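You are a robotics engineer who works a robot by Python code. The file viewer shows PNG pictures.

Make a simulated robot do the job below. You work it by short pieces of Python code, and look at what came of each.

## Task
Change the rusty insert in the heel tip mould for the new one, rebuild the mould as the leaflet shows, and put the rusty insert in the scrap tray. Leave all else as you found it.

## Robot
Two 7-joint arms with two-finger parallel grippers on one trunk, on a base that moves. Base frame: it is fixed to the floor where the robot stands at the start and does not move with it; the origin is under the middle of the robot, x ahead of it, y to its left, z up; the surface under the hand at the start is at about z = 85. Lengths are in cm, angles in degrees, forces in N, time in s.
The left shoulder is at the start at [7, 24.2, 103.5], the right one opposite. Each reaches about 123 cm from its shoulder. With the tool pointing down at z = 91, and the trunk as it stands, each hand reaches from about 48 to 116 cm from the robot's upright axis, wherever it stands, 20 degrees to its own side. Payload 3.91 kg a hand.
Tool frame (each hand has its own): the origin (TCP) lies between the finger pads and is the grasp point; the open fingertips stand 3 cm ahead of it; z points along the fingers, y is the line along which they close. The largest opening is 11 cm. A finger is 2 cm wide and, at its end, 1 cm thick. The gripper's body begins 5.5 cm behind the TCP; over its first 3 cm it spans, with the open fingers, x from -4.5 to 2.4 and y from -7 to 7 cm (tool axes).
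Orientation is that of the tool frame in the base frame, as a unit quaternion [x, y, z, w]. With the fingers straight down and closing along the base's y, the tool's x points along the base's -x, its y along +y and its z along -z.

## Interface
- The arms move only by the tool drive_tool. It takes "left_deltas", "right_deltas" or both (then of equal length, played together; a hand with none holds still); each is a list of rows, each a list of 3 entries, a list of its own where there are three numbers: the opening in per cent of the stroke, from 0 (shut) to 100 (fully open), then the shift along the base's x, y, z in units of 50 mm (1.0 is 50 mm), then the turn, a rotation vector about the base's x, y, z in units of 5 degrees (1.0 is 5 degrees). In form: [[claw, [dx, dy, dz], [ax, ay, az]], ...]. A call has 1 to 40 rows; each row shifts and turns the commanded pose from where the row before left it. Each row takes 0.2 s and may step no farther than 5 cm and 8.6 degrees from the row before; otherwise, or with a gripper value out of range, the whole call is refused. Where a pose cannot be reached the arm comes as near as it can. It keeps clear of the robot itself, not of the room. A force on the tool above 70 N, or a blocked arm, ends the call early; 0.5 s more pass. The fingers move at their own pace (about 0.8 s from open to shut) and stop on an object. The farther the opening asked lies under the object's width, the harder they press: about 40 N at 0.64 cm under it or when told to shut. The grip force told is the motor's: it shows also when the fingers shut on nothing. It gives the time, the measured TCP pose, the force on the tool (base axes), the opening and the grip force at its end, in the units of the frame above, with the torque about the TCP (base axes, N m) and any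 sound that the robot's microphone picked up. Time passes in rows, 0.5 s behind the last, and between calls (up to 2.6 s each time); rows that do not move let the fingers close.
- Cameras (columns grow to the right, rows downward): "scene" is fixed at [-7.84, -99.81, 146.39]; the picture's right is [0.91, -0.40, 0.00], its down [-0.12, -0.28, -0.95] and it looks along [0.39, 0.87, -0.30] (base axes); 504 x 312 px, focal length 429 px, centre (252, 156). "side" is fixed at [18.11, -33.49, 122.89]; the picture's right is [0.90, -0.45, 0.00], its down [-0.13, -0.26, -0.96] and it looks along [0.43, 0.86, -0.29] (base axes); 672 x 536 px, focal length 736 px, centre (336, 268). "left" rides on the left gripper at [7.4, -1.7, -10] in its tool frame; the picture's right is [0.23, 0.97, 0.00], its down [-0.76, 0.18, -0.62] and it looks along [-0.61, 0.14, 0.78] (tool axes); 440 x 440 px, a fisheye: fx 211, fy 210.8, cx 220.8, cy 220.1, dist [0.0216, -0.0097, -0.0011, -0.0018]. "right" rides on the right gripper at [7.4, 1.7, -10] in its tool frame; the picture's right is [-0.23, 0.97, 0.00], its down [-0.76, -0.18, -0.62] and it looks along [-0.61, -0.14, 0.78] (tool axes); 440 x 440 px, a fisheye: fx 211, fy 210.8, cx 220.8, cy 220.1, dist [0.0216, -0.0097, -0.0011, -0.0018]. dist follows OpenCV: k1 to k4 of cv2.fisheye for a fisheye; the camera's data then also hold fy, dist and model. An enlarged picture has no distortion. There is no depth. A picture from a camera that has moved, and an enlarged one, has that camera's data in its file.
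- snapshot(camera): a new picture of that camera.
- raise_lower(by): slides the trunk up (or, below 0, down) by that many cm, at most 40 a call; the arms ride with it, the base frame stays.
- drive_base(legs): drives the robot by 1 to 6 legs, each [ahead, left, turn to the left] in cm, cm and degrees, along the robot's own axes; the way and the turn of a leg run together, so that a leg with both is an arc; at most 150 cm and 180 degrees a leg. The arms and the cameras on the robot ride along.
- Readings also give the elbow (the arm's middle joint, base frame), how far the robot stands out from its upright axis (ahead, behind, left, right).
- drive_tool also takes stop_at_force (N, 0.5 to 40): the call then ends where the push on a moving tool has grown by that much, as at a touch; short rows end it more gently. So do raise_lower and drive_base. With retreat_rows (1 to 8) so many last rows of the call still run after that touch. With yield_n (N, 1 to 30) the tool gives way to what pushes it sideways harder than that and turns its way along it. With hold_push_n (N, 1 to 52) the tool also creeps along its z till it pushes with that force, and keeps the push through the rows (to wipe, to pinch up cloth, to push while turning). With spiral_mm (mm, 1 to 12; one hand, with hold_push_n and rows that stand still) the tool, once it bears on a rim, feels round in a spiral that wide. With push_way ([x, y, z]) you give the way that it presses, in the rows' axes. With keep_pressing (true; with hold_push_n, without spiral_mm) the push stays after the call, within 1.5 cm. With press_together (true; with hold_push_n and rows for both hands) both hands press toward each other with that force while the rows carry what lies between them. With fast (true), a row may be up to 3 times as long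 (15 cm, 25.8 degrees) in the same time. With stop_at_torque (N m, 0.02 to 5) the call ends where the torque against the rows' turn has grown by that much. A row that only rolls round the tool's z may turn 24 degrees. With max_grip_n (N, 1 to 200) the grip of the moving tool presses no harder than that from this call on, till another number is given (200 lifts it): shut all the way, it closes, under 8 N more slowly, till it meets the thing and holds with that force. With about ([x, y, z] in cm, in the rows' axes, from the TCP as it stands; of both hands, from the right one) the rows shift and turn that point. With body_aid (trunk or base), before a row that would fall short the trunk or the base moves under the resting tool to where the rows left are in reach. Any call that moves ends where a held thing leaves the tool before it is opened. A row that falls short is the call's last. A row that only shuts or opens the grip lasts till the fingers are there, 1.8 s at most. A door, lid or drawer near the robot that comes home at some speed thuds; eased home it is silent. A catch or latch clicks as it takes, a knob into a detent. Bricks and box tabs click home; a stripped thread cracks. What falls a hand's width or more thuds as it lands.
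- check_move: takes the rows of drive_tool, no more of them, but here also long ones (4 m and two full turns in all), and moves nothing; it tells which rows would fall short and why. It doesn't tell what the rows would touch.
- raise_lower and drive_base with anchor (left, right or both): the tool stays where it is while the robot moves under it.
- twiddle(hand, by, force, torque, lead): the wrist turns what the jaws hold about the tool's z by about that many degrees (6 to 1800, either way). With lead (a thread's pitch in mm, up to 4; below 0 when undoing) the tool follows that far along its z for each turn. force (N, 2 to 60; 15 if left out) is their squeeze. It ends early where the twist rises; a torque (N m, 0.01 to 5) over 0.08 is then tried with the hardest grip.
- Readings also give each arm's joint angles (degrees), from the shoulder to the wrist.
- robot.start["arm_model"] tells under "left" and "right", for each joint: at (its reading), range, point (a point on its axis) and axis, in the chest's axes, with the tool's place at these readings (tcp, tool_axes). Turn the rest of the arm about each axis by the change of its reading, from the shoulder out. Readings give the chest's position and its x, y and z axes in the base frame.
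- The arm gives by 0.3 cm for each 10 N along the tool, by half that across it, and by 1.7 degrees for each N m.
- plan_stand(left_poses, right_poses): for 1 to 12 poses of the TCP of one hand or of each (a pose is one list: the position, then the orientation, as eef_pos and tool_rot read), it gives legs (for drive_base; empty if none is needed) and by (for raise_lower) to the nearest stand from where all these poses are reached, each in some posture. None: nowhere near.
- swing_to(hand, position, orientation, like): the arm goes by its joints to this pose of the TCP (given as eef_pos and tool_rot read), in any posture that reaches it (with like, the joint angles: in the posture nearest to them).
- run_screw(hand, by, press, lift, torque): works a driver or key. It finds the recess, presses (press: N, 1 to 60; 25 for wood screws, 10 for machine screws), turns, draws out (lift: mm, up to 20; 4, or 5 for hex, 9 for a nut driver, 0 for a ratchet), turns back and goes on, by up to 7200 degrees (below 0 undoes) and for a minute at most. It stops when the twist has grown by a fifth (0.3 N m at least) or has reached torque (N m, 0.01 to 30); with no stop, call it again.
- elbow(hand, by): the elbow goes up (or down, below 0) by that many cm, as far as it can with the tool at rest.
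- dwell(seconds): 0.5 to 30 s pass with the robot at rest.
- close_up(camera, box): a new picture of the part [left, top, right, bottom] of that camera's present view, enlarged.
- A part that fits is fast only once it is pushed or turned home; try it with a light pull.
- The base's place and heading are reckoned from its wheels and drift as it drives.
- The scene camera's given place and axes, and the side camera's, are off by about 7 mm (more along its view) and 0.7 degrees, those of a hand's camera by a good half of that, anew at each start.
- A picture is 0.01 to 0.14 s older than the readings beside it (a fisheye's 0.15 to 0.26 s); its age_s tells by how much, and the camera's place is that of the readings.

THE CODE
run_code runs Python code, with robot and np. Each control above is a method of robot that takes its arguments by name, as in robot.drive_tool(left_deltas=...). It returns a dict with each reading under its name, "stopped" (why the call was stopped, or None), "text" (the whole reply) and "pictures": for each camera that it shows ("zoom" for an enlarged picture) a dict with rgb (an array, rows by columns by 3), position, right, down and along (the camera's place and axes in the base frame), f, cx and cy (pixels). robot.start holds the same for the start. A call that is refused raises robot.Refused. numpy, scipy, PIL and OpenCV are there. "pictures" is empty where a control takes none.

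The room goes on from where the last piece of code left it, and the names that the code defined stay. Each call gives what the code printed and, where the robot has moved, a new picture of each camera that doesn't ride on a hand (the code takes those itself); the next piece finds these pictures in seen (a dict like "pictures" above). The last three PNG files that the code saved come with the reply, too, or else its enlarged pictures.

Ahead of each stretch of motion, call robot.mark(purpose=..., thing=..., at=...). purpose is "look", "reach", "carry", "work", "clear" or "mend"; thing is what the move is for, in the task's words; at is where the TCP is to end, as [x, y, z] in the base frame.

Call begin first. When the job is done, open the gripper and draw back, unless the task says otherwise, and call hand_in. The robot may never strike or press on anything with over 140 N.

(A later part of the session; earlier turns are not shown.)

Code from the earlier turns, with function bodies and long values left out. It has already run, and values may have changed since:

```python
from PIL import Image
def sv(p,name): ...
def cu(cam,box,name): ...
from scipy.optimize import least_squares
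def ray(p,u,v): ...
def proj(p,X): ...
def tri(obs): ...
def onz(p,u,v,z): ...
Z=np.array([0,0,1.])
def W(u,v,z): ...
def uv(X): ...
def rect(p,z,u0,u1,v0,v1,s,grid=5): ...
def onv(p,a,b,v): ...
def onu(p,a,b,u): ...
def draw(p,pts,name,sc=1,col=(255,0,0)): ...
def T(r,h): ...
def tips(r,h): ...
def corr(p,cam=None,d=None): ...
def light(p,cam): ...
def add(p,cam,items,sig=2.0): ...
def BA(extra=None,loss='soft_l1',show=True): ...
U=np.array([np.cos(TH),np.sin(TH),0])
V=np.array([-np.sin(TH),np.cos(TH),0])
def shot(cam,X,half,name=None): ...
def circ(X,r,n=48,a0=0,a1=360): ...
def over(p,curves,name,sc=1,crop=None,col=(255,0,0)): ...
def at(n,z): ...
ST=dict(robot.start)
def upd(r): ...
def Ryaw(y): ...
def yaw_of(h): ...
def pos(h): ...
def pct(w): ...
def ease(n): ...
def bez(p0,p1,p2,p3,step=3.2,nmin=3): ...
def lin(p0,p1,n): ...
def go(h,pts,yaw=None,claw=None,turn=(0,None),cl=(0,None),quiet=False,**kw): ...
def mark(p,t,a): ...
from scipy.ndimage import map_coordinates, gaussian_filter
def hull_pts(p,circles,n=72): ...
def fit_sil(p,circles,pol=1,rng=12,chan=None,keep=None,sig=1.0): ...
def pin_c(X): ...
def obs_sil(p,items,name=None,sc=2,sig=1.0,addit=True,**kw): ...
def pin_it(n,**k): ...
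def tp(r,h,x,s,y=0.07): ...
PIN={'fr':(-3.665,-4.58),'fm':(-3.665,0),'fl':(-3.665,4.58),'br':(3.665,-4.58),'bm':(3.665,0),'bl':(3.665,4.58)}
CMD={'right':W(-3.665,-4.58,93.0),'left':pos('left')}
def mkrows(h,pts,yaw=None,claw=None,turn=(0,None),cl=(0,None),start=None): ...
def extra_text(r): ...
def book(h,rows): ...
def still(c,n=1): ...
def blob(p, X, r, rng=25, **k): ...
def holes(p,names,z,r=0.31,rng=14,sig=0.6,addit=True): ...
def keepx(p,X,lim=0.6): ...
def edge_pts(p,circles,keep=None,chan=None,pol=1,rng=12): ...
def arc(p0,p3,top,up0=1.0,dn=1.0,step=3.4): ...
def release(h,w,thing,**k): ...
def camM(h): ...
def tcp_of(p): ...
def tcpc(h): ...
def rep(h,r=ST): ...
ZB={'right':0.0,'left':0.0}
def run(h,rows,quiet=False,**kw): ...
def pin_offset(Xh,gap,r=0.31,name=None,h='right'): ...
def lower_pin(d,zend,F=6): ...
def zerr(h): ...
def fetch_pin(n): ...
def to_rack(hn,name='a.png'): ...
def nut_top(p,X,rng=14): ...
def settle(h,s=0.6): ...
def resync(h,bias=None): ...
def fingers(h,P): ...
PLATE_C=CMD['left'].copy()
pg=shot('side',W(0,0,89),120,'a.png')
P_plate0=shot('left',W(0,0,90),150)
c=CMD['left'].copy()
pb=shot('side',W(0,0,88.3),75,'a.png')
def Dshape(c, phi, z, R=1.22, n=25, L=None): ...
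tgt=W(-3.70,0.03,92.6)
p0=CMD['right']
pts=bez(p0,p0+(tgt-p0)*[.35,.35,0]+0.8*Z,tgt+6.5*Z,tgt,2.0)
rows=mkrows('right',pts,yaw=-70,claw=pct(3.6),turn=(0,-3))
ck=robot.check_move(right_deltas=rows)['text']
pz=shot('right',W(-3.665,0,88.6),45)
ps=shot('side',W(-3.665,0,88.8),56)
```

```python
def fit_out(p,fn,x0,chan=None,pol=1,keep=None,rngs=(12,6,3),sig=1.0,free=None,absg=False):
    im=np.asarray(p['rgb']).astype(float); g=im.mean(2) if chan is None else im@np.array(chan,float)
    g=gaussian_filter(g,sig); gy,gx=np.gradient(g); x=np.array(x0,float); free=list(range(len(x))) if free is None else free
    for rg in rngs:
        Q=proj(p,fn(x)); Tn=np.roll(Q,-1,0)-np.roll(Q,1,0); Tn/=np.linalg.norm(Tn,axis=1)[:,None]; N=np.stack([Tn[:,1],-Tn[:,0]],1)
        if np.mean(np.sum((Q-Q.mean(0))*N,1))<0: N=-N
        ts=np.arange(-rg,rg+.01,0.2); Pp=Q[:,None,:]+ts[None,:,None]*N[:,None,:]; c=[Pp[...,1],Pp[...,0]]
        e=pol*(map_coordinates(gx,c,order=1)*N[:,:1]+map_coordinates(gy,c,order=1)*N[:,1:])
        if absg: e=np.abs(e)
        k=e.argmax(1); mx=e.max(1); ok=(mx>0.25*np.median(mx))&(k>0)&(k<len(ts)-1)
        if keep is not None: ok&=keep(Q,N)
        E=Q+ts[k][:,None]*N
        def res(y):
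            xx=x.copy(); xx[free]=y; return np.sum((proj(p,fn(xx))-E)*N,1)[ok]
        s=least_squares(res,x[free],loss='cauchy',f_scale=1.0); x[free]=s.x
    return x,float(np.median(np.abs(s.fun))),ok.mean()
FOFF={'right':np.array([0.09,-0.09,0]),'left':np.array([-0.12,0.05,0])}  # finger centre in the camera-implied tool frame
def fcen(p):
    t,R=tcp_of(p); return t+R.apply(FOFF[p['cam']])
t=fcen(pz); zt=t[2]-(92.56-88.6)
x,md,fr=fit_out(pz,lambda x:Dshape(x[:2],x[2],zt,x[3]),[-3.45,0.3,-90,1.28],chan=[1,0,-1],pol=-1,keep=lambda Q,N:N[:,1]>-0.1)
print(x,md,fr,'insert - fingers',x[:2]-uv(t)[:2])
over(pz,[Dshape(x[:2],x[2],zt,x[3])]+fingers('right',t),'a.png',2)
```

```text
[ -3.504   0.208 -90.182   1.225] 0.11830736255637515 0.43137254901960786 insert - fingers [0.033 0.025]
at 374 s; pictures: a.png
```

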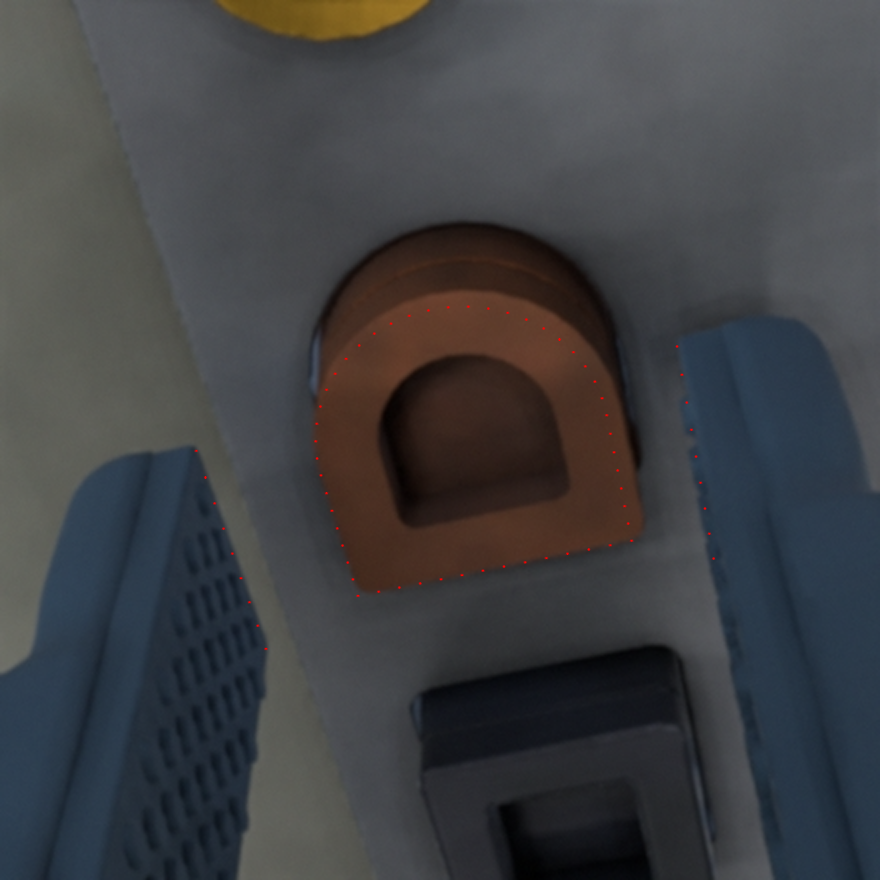

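```python
ZB['right']=-0.04
tgt=W(-3.63,-0.09,90.72); mid=np.r_[tgt[:2],92.0]
go('right',[mid]+lin(mid,tgt,3))
r=run('right',still(0),max_grip_n=200)
INS_C=CMD['right'].copy()
settle('right',0.5)
P_rg=shot('right',W(-3.665,0,88.2),45,'a.png'); S_rg=shot('side',W(-3.665,0,88.8),56)
mark('carry','rusty insert out of the mould',W(-8.7,-6,89.8))
c=CMD['right'].copy()
r=go('right',[c+k*Z for k in(.2,.5,.9,1.4,1.9,2.3,2.5)],stop_at_force=30)
settle('right',0.5)
P_rl=shot('right',W(-3.665,0,89.2),45,'b.png'); S_rl=shot('side',W(-3.665,0,88.8),56,'c.png')
```

```text
right t=375.8 cmd [-3.63 -0.09 90.72] m-c [0.08 0.03 0.07] cam-c [ 0.15 -0.   -0.04] ypr [-69.8  -0.3   0.2] w 3.66 g 0.0 F [-0.7, 1.6, -0.7] T [-0.03, -0.01, 0.02] 
right t=376.6 cmd [-3.63 -0.09 90.72] m-c [0.08 0.02 0.1 ] cam-c [ 0.16 -0.02 -0.01] ypr [-69.8  -0.3   0.1] w 2.54 g 40.3 F [0.1, 0.3, -0.5] T [-0.01, 0.0, 0.02] 
right t=378.9 cmd [-3.63 -0.09 93.22] m-c [ 0.03 -0.11  0.08] cam-c [ 0.24 -0.1   0.13] ypr [-69.8  -0.2   0.1] w 2.54 g 40.2 F [0.3, 0.5, -1.2] T [0.03, 0.0, 0.0]
at 379 s; pictures: scene, side, a.png, b.png, c.png
```

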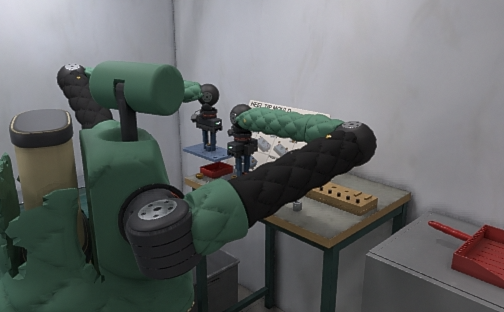

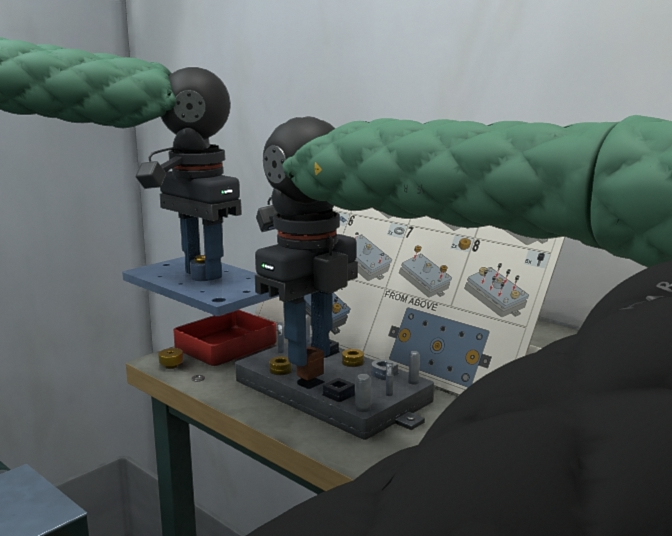

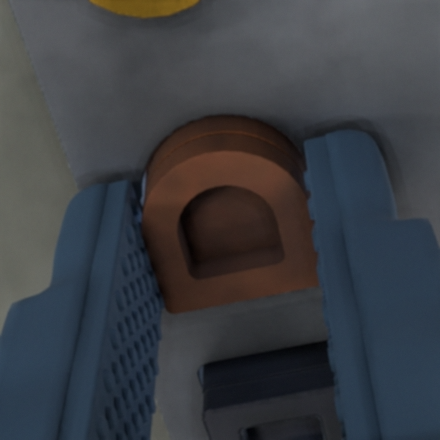

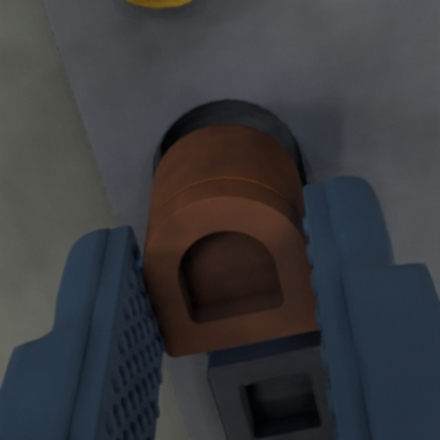

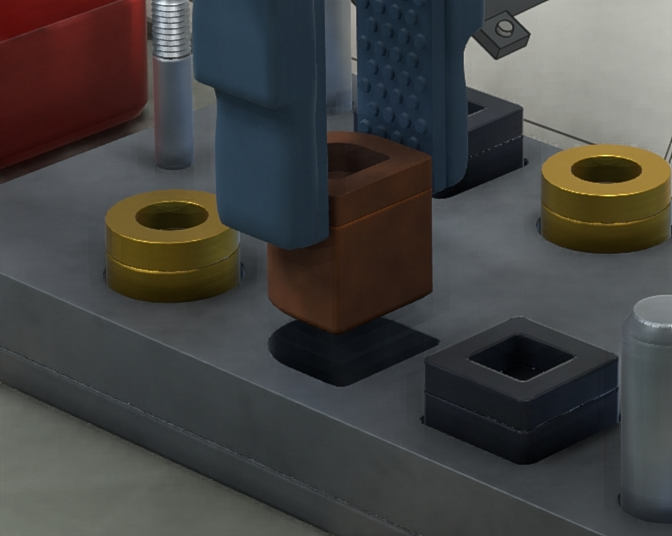

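```python
RUST=(-8.7,-5.0)
tgt=W(*RUST,90.5); p0=CMD['right']
pts=bez(p0,p0+3.0*Z,tgt+7.0*Z,tgt,0.95); print(len(pts),[uv(p).round(1) for p in pts])
rows=mkrows('right',pts,yaw=20,turn=(1,-1))
ck=robot.check_move(right_deltas=rows)['text']; print(ck)
assert 'every row' in ck
run('right',rows)
ZB['right']=0.0
r=go('right',[CMD['right']-k*Z for k in(.3,.55,.75,.95,1.1)],stop_at_force=4)
RUST_C=CMD['right'].copy()
pb=shot('side',W(*RUST,86.5),56,'a.png')
pe=shot('side',W(-3.665,0,87.5),56); Image.fromarray(np.clip(pe['rgb']*1.8,0,255).astype('uint8')).save('b.png')
pn=shot('side',W(-3.1,-25.5,86.5),56,'c.png')
```

```text
14 [array([-3.7, -0.1, 93.6]), array([-3.8, -0.3, 94.2]), array([-4.2, -0.6, 94.8]), array([-4.7, -1.1, 95.3]), array([-5.4, -1.8, 95.6]), array([-6.1, -2.5, 95.6]), array([-6.9, -3.3, 95.4]), array([-7.6, -3.9, 94.8]), array([-8.1, -4.4, 94. ]), array([-8.4, -4.7, 93.1]), array([-8.6, -4.9, 92.3]), array([-8.7, -5. , 91.5]), array([-8.7, -5. , 90.9]), array([-8.7, -5. , 90.5])]
every row is in reach
right t=382.7 cmd [-8.7 -5.  90.5] m-c [ 0.18  0.   -0.05] cam-c [ 0.24 -0.04 -0.14] ypr [20.  -0.   0.5] w 2.54 g 40.3 F [0.0, 0.4, -1.1] T [-0.04, -0.01, -0.02] 
right t=383.9 cmd [-8.7   -5.    89.916] m-c [-0.01 -0.07  0.06] cam-c [ 0.19  0.06 -0.06] ypr [19.8 -0.   0.5] w 2.54 g 40.0 F [0.5, 0.6, -1.4] T [-0.03, 0.03, -0.01] STOP: stopped in row 4 (right hand): the force on the tool changed by as much as was asked; the commanded pose now lies on the row's line, as far along as the tool got
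at 384 s; pictures: scene, side, a.png, b.png, c.png
```

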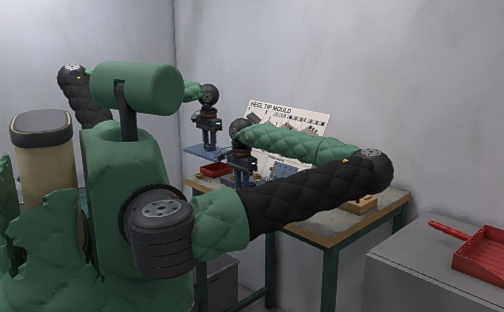

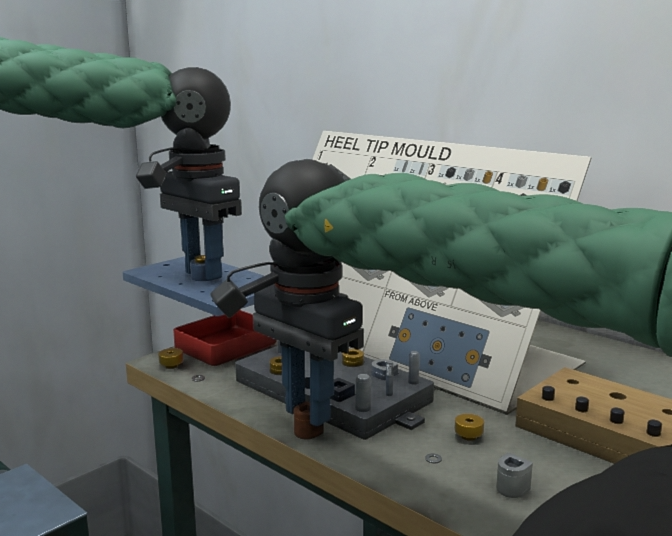

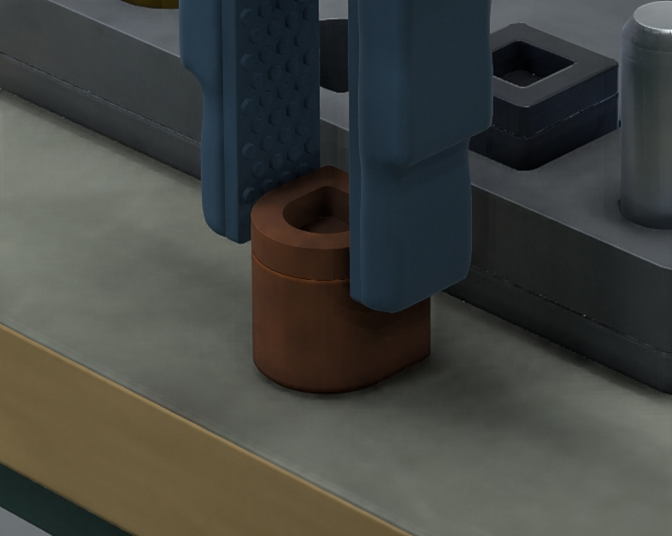

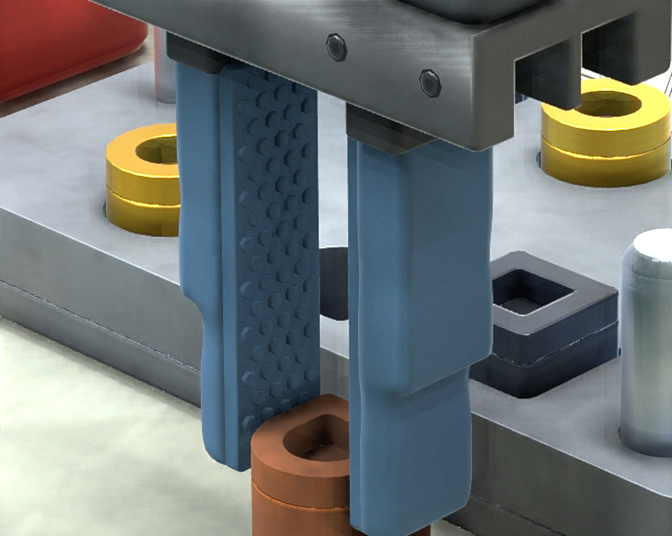

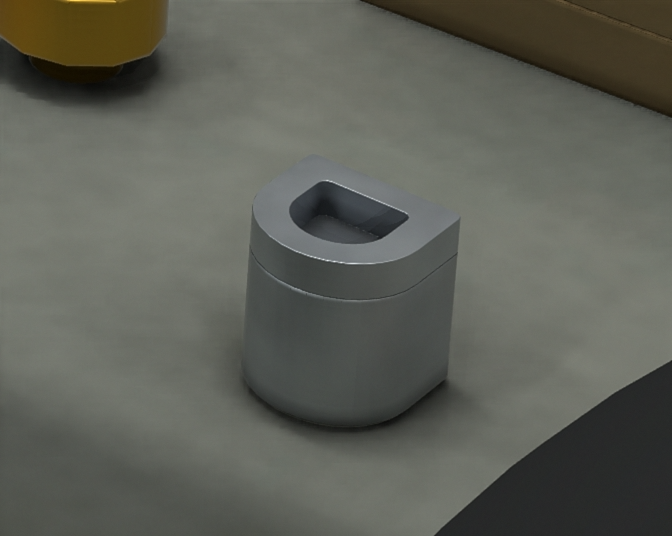

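```python
c1=uv(onz(pn,313,153,87.68)); c2=uv(onz(pn,461,215,87.68)); print(c1,c2,np.linalg.norm(c1-c2),np.degrees(np.arctan2(*(c1-c2)[:2])))
NEW=(c1+c2)[:2]/2-[1.26,0]; print(NEW)
CMD['right']=W(*RUST,89.88); RUST_C=CMD['right'].copy()
release('right',3.7,'rusty insert')
tgt=W(NEW[0]+0.15,NEW[1],91.7); mark('reach','new insert',tgt-1.85*Z)
go('right',arc(CMD['right'],tgt,94.2,up0=1.6,dn=0,step=2.8),yaw=20)
settle('right'); rep('right')
pz=shot('right',W(*NEW,87.5),45); t=fcen(pz); zt=t[2]-(91.72-87.68)
x,md,fr=fit_out(pz,lambda x:Dshape(x[:2],x[2],zt,x[3]),[uv(t)[0]-0.15,uv(t)[1],0,1.28],pol=-1,rngs=(14,6,3),free=[0,1,2])
print(x,md,fr,'insert - fingers',x[:2]-uv(t)[:2])
over(pz,[Dshape(x[:2],x[2],zt,x[3])]+fingers('right',t),'a.png',2)
pr=shot('side',W(*RUST,86.5),56,'b.png')
```

```text
[ -2.124 -24.387  87.68 ] [ -2.169 -26.911  87.68 ] 2.5245676493958538 1.0222678442996591
[ -3.407 -25.649]
right t=387.7 cmd [ -3.257 -25.649  91.7  ] m-c [ 0.2  -0.21  0.03] cam-c [ 0.36 -0.01  0.08] ypr [20.   0.1  0.4] w 3.65 g 0.1 F [0.5, 0.5, 0.1] T [-0.01, -0.01, -0.01] 
right t=388.3 cmd [ -3.257 -25.649  91.7  ] m-c [ 0.2  -0.21  0.06] cam-c [ 0.36 -0.02  0.11] ypr [20.   0.1  0.4] w 3.65 g 0.0 F [-0.2, 0.1, -0.5] T [0.03, -0.03, 0.0] 
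[ -3.458 -25.678  -0.674   1.28 ] 0.40500733053698335 0.5490196078431373 insert - fingers [-0.468  0.079]
at 388 s; pictures: scene, side, a.png, b.png
```

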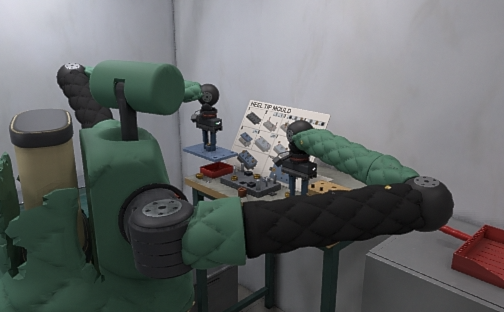

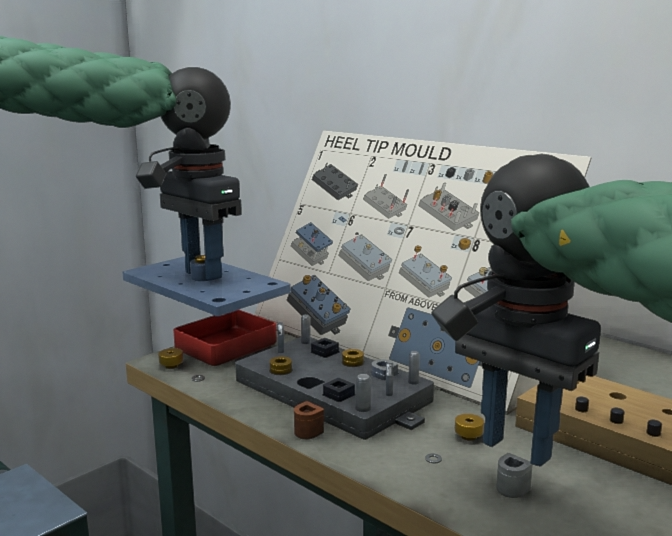

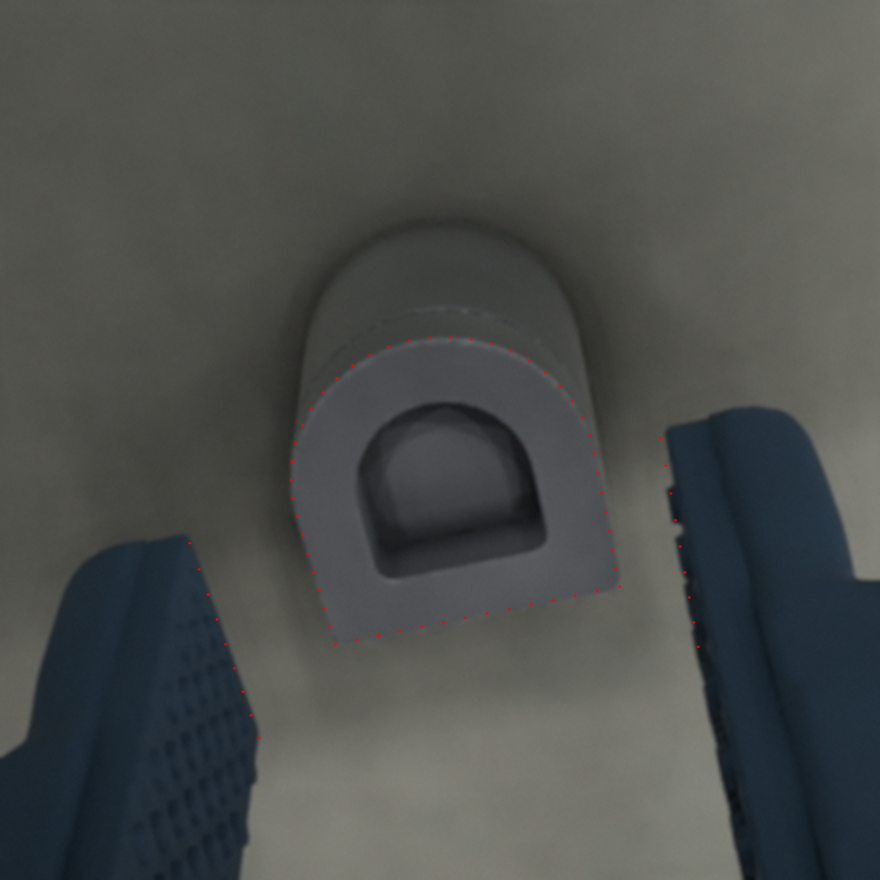

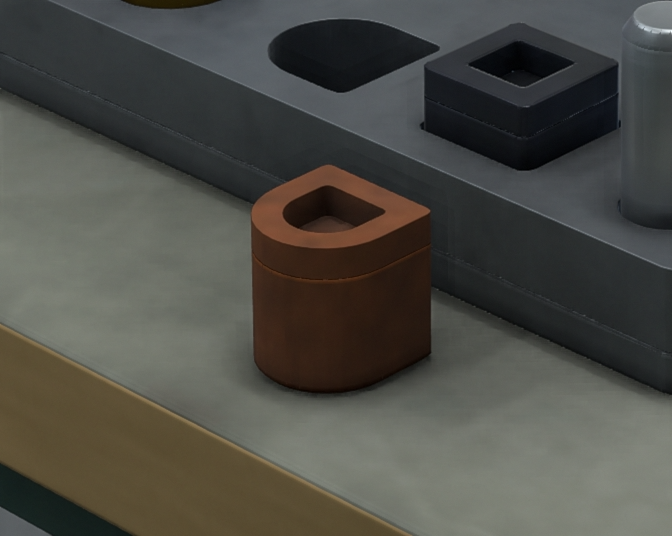

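```python
tgt=CMD['right']-0.27*U+0.08*V; tgt[2]=89.85; mid=np.r_[tgt[:2],91.1]
go('right',[mid]+lin(mid,tgt,3))
r=run('right',still(0),max_grip_n=200)
assert 2.4<ST['right_width']<2.7
tgt=INS_C+2.5*Z; mark('carry','new insert into the pocket',INS_C); p0=CMD['right']
pts=[p0+0.4*Z]+bez(p0+0.4*Z,p0+11*Z,tgt+7.0*Z,tgt,2.0); print(len(pts),[uv(p).round(1) for p in pts])
rows=mkrows('right',pts,yaw=-70,turn=(2,-2))
low=[uv(p) for p in pts if -12<uv(p)[1]<-5]; print('bottom over guide pins',min(q[2] for q in low)-4.8)
ck=robot.check_move(right_deltas=rows)['text']; print(ck)
assert 'every row' in ck and min(q[2] for q in low)-4.8>91.9
run('right',rows)
settle('right',0.8); rep('right')
P_nl=shot('right',W(-3.665,0,89.2),45,'a.png'); S_nl=shot('side',W(-3.665,0,88.8),56,'b.png')
```

```text
right t=389.5 cmd [ -3.527 -25.569  89.85 ] m-c [ 0.11 -0.04  0.09] cam-c [0.19 0.06 0.21] ypr [19.9  0.1  0.3] w 3.65 g 0.1 F [-0.4, 1.6, -0.1] T [0.03, -0.03, 0.0] 
right t=390.0 cmd [ -3.527 -25.569  89.85 ] m-c [0.14 0.03 0.04] cam-c [0.17 0.07 0.04] ypr [20.5  0.2  0.3] w 2.57 g 40.0 F [-0.5, 1.0, -0.3] T [0.05, 0.01, -0.01] 
18 [array([ -3.5, -25.6,  90.2]), array([ -3.5, -25.5,  91.1]), array([ -3.5, -25.2,  92.3]), array([ -3.5, -24.5,  93.7]), array([ -3.5, -23.3,  95. ]), array([ -3.5, -21.6,  96.2]), array([ -3.6, -19.6,  97.1]), array([ -3.6, -17.3,  97.7]), array([ -3.6, -14.9,  98.2]), array([ -3.6, -12.5,  98.3]), array([ -3.6, -10. ,  98.3]), array([-3.6, -7.7, 98.1]), array([-3.6, -5.5, 97.7]), array([-3.6, -3.6, 97. ]), array([-3.6, -2. , 96.2]), array([-3.6, -0.8, 95.1]), array([-3.6, -0.2, 94.1]), array([-3.6, -0.1, 93.2])]
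bottom over guide pins 92.85058230697234
every row is in reach
right t=394.0 cmd [-3.63 -0.09 93.22] m-c [0.16 0.02 0.02] cam-c [ 0.4  -0.12  0.04] ypr [-70.  -0.   0.] w 2.57 g 39.7 F [-1.0, -0.2, -1.4] T [0.0, 0.02, -0.02] 
right t=394.8 cmd [-3.63 -0.09 93.22] m-c [0.14 0.04 0.05] cam-c [ 0.38 -0.1   0.08] ypr [-69.9  -0.   -0. ] w 2.57 g 40.4 F [0.1, 0.3, -1.2] T [0.0, 0.02, -0.01]
at 395 s; pictures: scene, side, a.png, b.png
```

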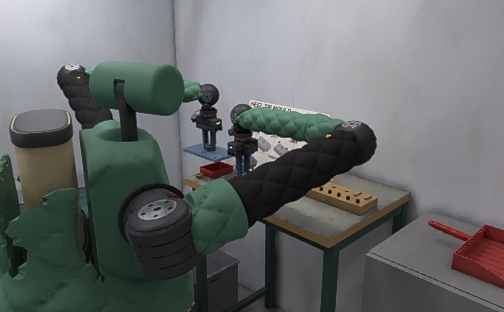

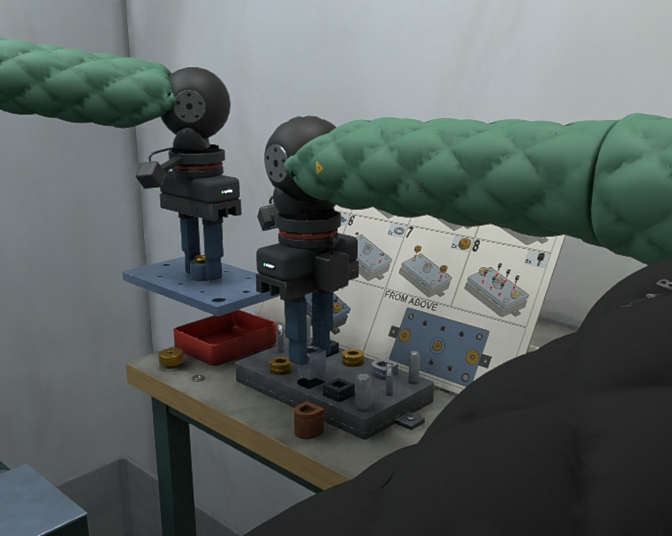

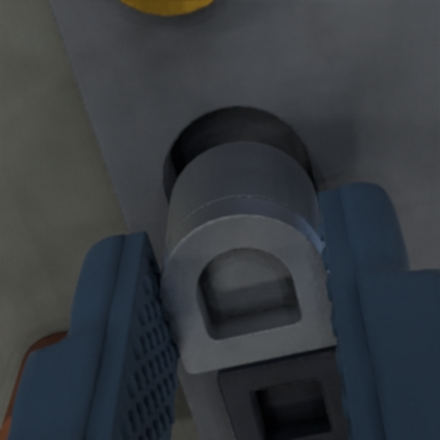

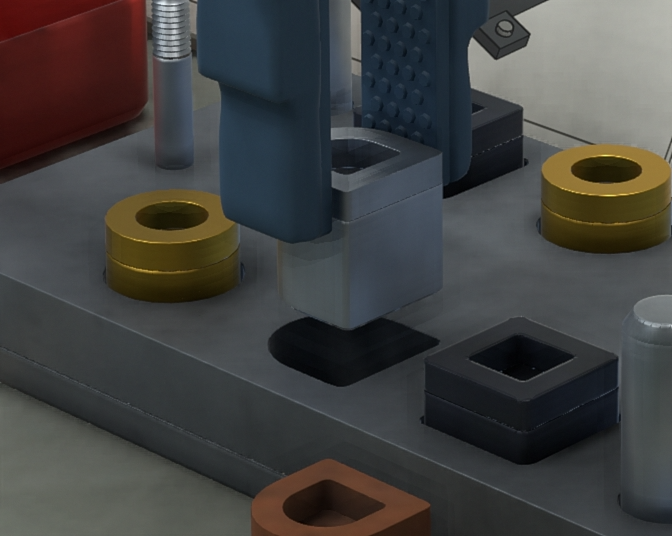

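```python
def bright(p,g=2.0):
    q=dict(p); q['rgb']=np.clip(p['rgb'].astype(float)*g,0,255); return q
xs,md,fr=fit_out(pr,lambda x:Dshape(x[:2],x[2],87.42,x[3]),[-3.665,0,-90,1.35],rngs=(6,3,2)); print('pocket side',xs,md,fr)
for nm,Ph,Sd,kw in (('rusty',P_rl,S_rl,dict(chan=[1,0,-0.5],pol=-1)),('new',P_nl,S_nl,dict(pol=-1))):
    t=fcen(Ph); 
    xp,md,fr=fit_out(Ph,lambda x:Dshape(x[:2],x[2],87.42,x[3]),[-3.45,0.25,-90,1.35],keep=lambda Q,N:N[:,1]<-0.25,rngs=(12,5,2),free=[0,1]); print(nm,'pocket hand',xp,md,fr)
    zt=91.10 if nm=='rusty' else 91.12
    xi,md,fr=fit_out(Ph,lambda x:Dshape(x[:2],x[2],zt,x[3]),[xp[0]+(0 if nm=='rusty' else .05),xp[1]-(0 if nm=='rusty' else .18),-90,1.28],keep=lambda Q,N:np.abs(N[:,1])>0.5,rngs=(8,4,2),free=[0,1,2],**kw); print(nm,'top hand',xi,md,fr,'rel',xi[:2]-xp[:2])
    over(bright(Ph,1.6),[Dshape(xp[:2],xp[2],87.42,xp[3]),Dshape(xi[:2],xi[2],zt,xi[3])],'a.png' if nm=='rusty' else 'b.png',2)
rel=xi[:2]-xp[:2]
over(bright(S_nl,1.6),[Dshape(xs[:2],xs[2],87.42,xs[3]),Dshape(xs[:2]+rel,xi[2],zt,1.28),Dshape(xs[:2]+rel,xi[2],zt-2.55,1.28)],'c.png',2.5,crop=[200,80,520,420])
```

```text
pocket side [ -3.755  -0.097 -89.696   1.353] 0.20963795276057856 0.9607843137254902
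rusty pocket hand [ -3.473   0.276 -90.      1.35 ] 0.2231533380749924 0.39215686274509803
rusty top hand [ -3.519   0.322 -90.652   1.28 ] 0.3157346466149319 0.47058823529411764 rel [-0.046  0.046]
new pocket hand [ -3.395   0.154 -90.      1.35 ] 0.225407961523915 0.39215686274509803
new top hand [ -3.344  -0.019 -92.582   1.28 ] 0.20827984557399237 0.39215686274509803 rel [ 0.05  -0.173]
at 395 s; pictures: a.png, b.png, c.png
```

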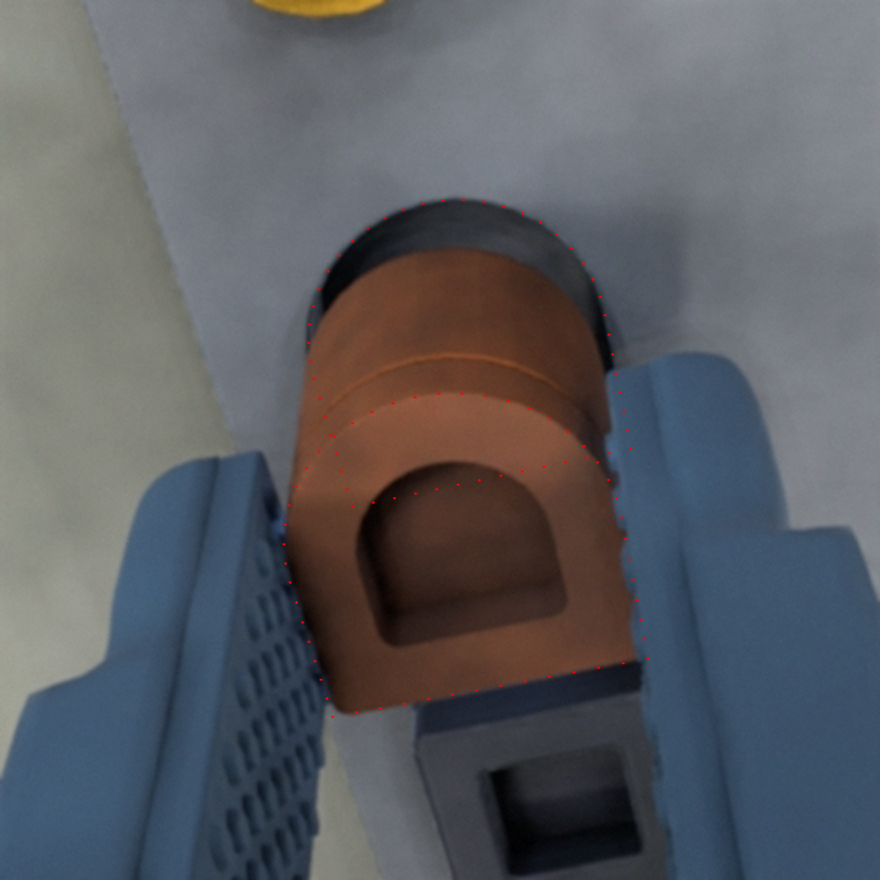

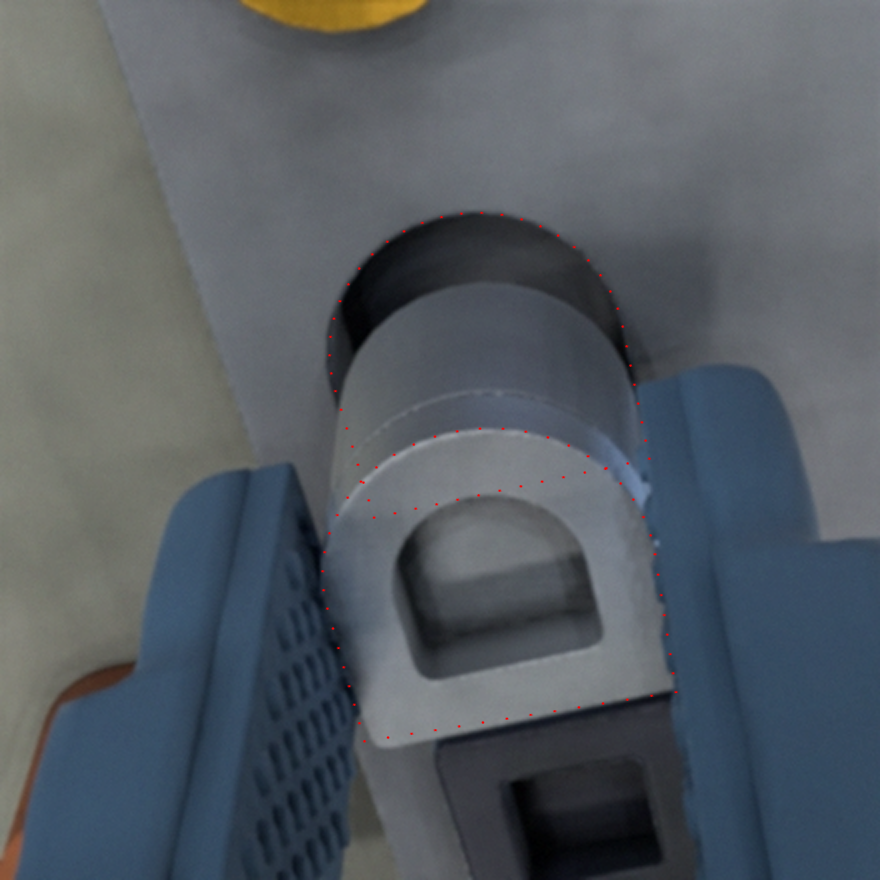

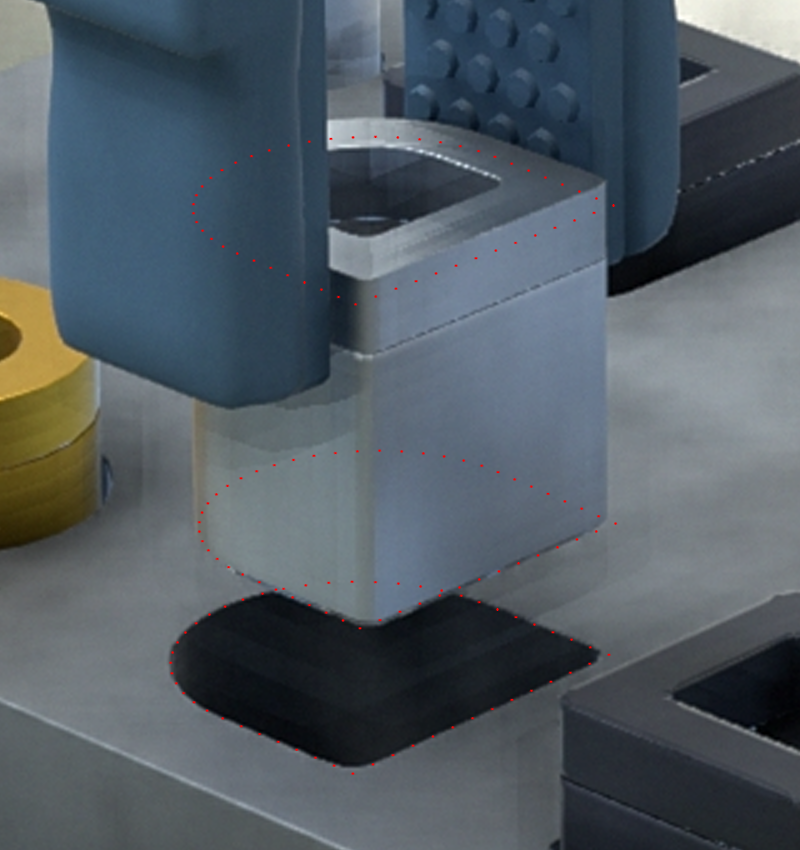

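```python
ZB['right']=0.05
c=CMD['right']-0.08*U+0.13*V
r=go('right',[c-k*Z for k in(.25,.6,1.0,1.4,1.9,2.3,2.6,2.85,3.0)],stop_at_force=9)
settle('right',0.5); rep('right')
P1=shot('right',W(-3.665,0,88.2),45,'a.png'); S1=shot('side',W(-3.665,0,88.8),56)
Image.fromarray(np.hstack([bright(S_rg,1.5)['rgb'][60:480,120:560],bright(S1,1.5)['rgb'][60:480,120:560]]).astype('uint8')).save('b.png')
```

```text
right t=397.3 cmd [-3.71   0.04  90.696] m-c [0.05 0.12 0.03] cam-c [0.22 0.02 0.07] ypr [-69.9  -0.    0.3] w 2.57 g 40.2 F [2.2, -1.0, 0.0] T [0.0, -0.06, 0.02] STOP: stopped in row 9 (right hand): the force on the tool changed by as much as was asked; the commanded pose now lies on the row's line, as far along as the tool got
right t=397.8 cmd [-3.71   0.04  90.696] m-c [0.03 0.09 0.03] cam-c [0.2  0.   0.06] ypr [-69.9   0.    0.4] w 2.57 g 39.8 F [2.8, 1.1, -1.2] T [-0.01, -0.08, -0.04]
at 398 s; pictures: scene, side, a.png, b.png
```

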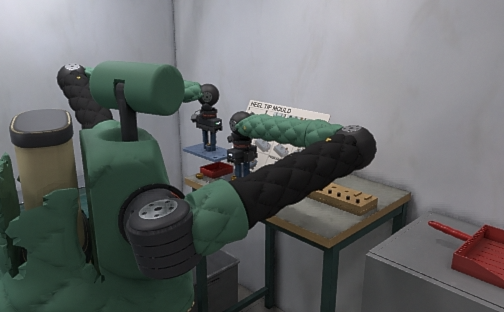

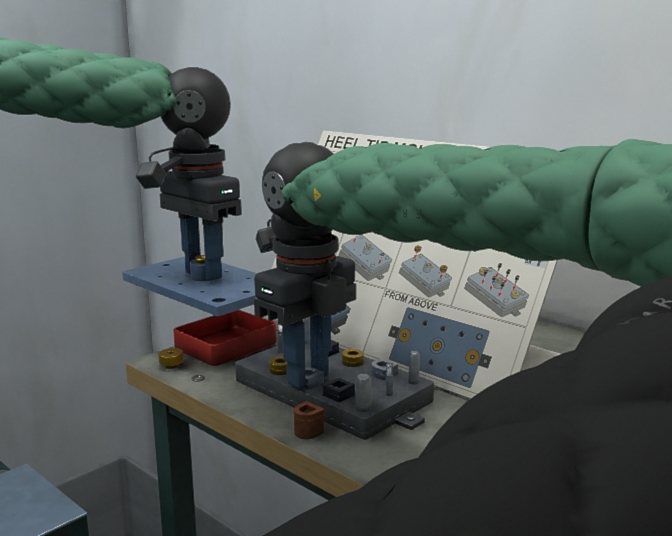

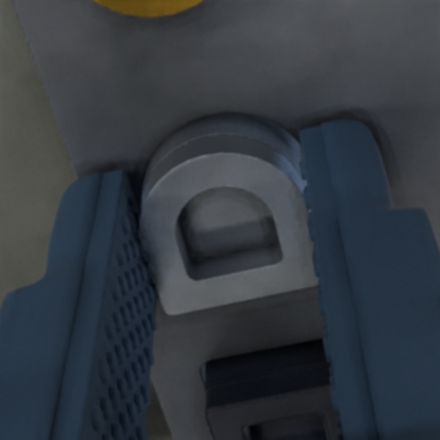

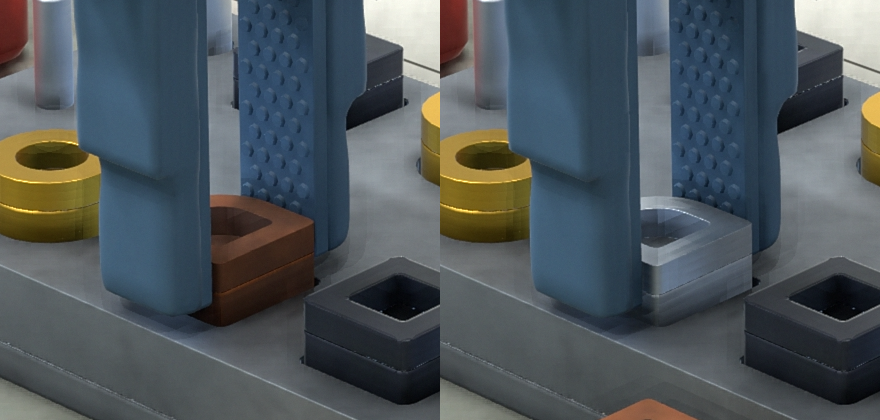

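```python
release('right',3.7,'new insert')
tgt=W(-4.0,-22.0,95.0); mark('clear','new insert',tgt); p0=CMD['right']
pts=[p0+0.6*Z,p0+1.8*Z]+bez(p0+1.8*Z,p0+8.5*Z,tgt+3*Z+6*V,tgt,2.2); print([uv(p).round(1) for p in pts])
low=[uv(p) for p in pts if -12<uv(p)[1]<-4.5]; assert min(q[2] for q in low)-3>92
go('right',pts,yaw=20,claw=pct(2.5),turn=(3,None),cl=(4,None))
S2=shot('side',W(0,0,88.3),75)
Image.fromarray(np.clip(S2['rgb']*1.5,0,255).astype('uint8')).save('a.png')
tgt=PLATE_C+3.6*Z; mark('carry','top plate onto the guide pins',PLATE_C); p0=CMD['left']
go('left',bez(p0,p0+(tgt-p0)*.3+.4*Z,tgt+2.0*Z+3*V,tgt,1.9))
settle('left',1.0); rep('left')
S_pl=shot('side',W(0,0,90),120,'b.png'); P_pl=shot('left',pos('left')-3*Z,150,'c.png')
```

```text
[array([-3.7,  0. , 91.3]), array([-3.7,  0. , 92.5]), array([-3.7, -0.1, 93.4]), array([-3.7, -0.7, 94.7]), array([-3.7, -2.1, 95.9]), array([-3.8, -4. , 96.7]), array([-3.8, -6.3, 97.2]), array([-3.9, -8.7, 97.4]), array([ -3.9, -11.2,  97.4]), array([ -3.9, -13.7,  97.2]), array([ -4. , -16. ,  96.8]), array([ -4. , -18.1,  96.4]), array([ -4. , -19.8,  95.9]), array([ -4. , -21.1,  95.4]), array([ -4., -22.,  95.])]
right t=402.0 cmd [ -4. -22.  95.] m-c [ 0.19 -0.09 -0.03] cam-c [ 0.22  0.   -0.07] ypr [20.3  0.3  0.1] w 2.44 g 0.1 F [0.3, 0.1, 0.4] T [0.02, 0.0, -0.03] 
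left t=405.0 cmd [ 0.1  -0.02 96.45] m-c [-0.21  0.05  0.31] cam-c [-0.32 -0.14  0.27] ypr [20.1  0.2 -0.1] w 3.34 g 39.7 F [-0.2, 0.7, -7.8] T [-0.01, 0.0, -0.02] 
left t=406.0 cmd [ 0.1  -0.02 96.45] m-c [-0.19 -0.07  0.26] cam-c [-0.34 -0.22  0.26] ypr [20.1  0.1 -0.1] w 3.34 g 40.5 F [0.2, -0.1, -8.1] T [-0.01, 0.0, -0.06]
at 406 s; pictures: scene, side, a.png, b.png, c.png
```

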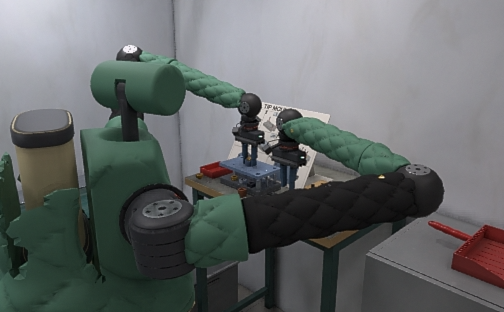

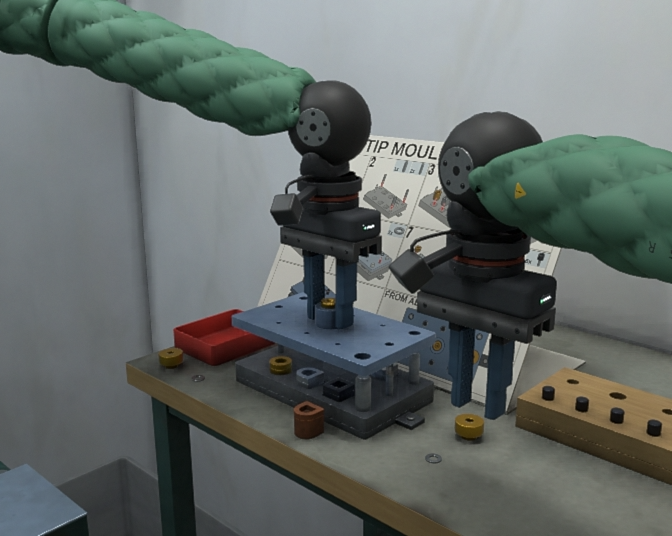

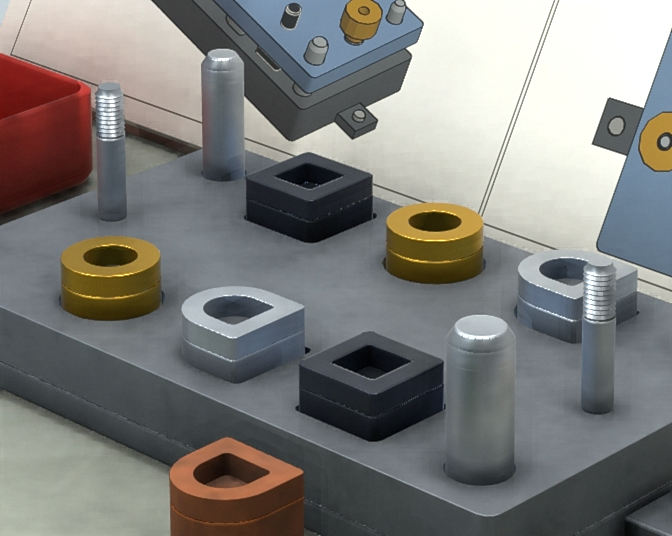

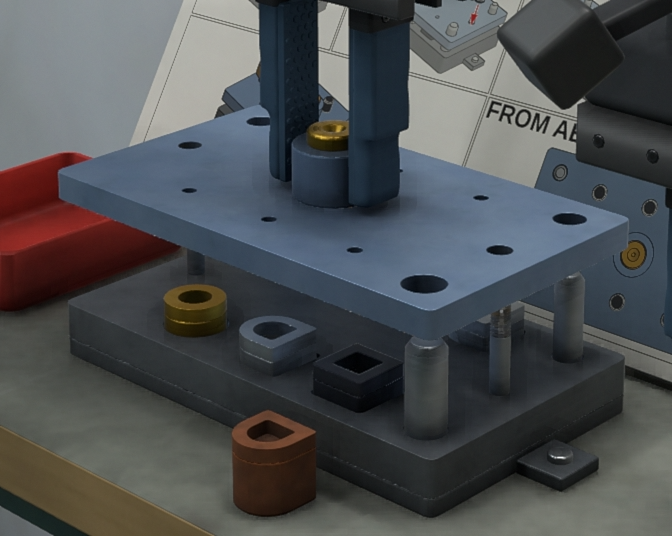

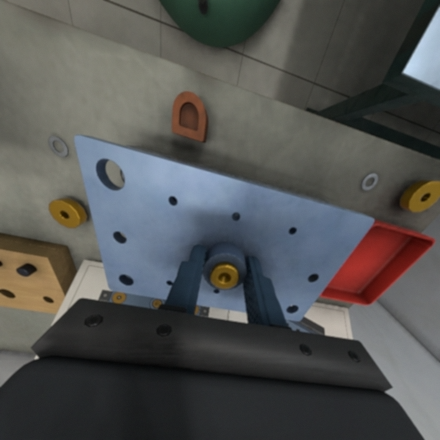

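```python
def nomcam(p):  # camera-frame rays, free of pose noise
    R=np.stack([p['right'],p['down'],p['along']],1); return R
def fitc(p,X,r,chan=None,pol=1,rng=8,ret=False):
    sh,off,rms,fr,Q=fit_sil(p,[(X,r)],chan=chan,pol=pol,rng=rng); return proj(p,X)+sh,rms,fr
# side camera: plate holes, seated (pg) and now
HS={'fr':PIN['fr'],'fm':PIN['fm'],'fl':PIN['fl'],'br':PIN['br']}
obsS=[]
for n,q in HS.items():
    q0,r0,f0=fitc(pg,W(*q,89.8),.31,rng=5); X0=onz(pg,*q0,89.8)
    q1,r1,f1=fitc(S_pl,X0+3.6*Z-0.2*U,.31,rng=6); obsS.append((X0,q1)); print(n,uv(X0),r0,r1,uv(onz(S_pl,*q1,93.42))-uv(X0))
# hand camera: things on the bench, seated and now
FE={'washR':(W(-3.9,-17.5,85.19),0.8,dict(pol=-1)),'washL':(W(-8.55,14.05,85.19),0.8,dict(pol=-1)),'nutR':(W(2.1,-17.55,86.95),1.45,dict(chan=[1,0,-1],pol=-1)),'nutL':(W(-8.55,19.5,86.95),1.45,dict(chan=[1,0,-1],pol=-1))}
obsH=[]
for n,(X,r,k) in FE.items():
    q0,r0,f0=fitc(P_plate0,X,r,rng=5,**k); X0=onz(P_plate0,*q0,X[2]); q1,r1,f1=fitc(P_pl,X0,r,rng=5,**k); obsH.append((X0,q1)); print(n,uv(X0),q0,r0,f0,q1,r1,f1,uv(onz(P_pl,*q1,X[2]))-uv(X0))
# plate in the hand
for n in('fr','fm','fl'):
    o=[]
    for p_,dz in((P_plate0,0),(P_pl,3.6)):
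        t,R=tcp_of(p_); X=t+(W(*PIN[n],89.8)-W(0,0,93.1))+0.1*U; q,r0,f0=fitc(p_,X,.31,rng=5); o.append(R.inv().apply(onz(p_,*q,X[2])-t))
    print(n,o[0],o[1]-o[0])
Image.fromarray(np.hstack([P_plate0['rgb'],P_pl['rgb']]).astype('uint8')).save('a.png')
g=shot('left',W(-4.25,-8.55,92.5),25,'b.png')
```

```text
fr [-3.691 -4.621 89.8  ] 0.15767138976742495 0.1222976415444917 [-0.349 -0.163  3.62 ]
fm [-3.707 -0.039 89.8  ] 0.12294568132359125 0.15312410844306198 [-0.333 -0.161  3.62 ]
fl [-3.706  4.54  89.8  ] 0.1582215548669419 0.1497517203781472 [-0.313 -0.147  3.62 ]
br [ 3.668 -4.642 89.8  ] 0.10231913238520192 0.1207041554246195 [-0.302 -0.138  3.62 ]
washR [ -3.834 -17.354  85.19 ] [121.287 165.449] 0.4382704267955656 0.7777777777777778 [ 58.272 146.086] 0.19726440111551422 0.7083333333333334 [-0.016 -0.103  0.   ]
washL [-8.216 13.618 85.19 ] [404.718 198.614] 0.42211279848146926 1.0 [369.613 181.572] 0.2554264500917498 1.0 [-0.021 -0.039  0.   ]
nutR [  2.013 -17.361  86.95 ] [131.302 226.837] 0.5636425252837123 0.9166666666666666 [ 65.095 213.903] 0.45568902392581667 0.9166666666666666 [ 0.014 -0.141  0.   ]
nutL [-8.803 18.429 86.95 ] [458.515 206.825] 0.0 0.0 [424.612 196.738] 0.549710909558714 0.875 [0.483 0.282 0.   ]
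fr [ 3.554 -4.452  3.339] [-0.007  0.021 -0.028]
fm [3.56  0.055 3.32 ] [-0.014  0.016 -0.015]
fl [3.536 4.536 3.301] [-0.008  0.014 -0.003]
at 406 s; pictures: a.png, b.png
```

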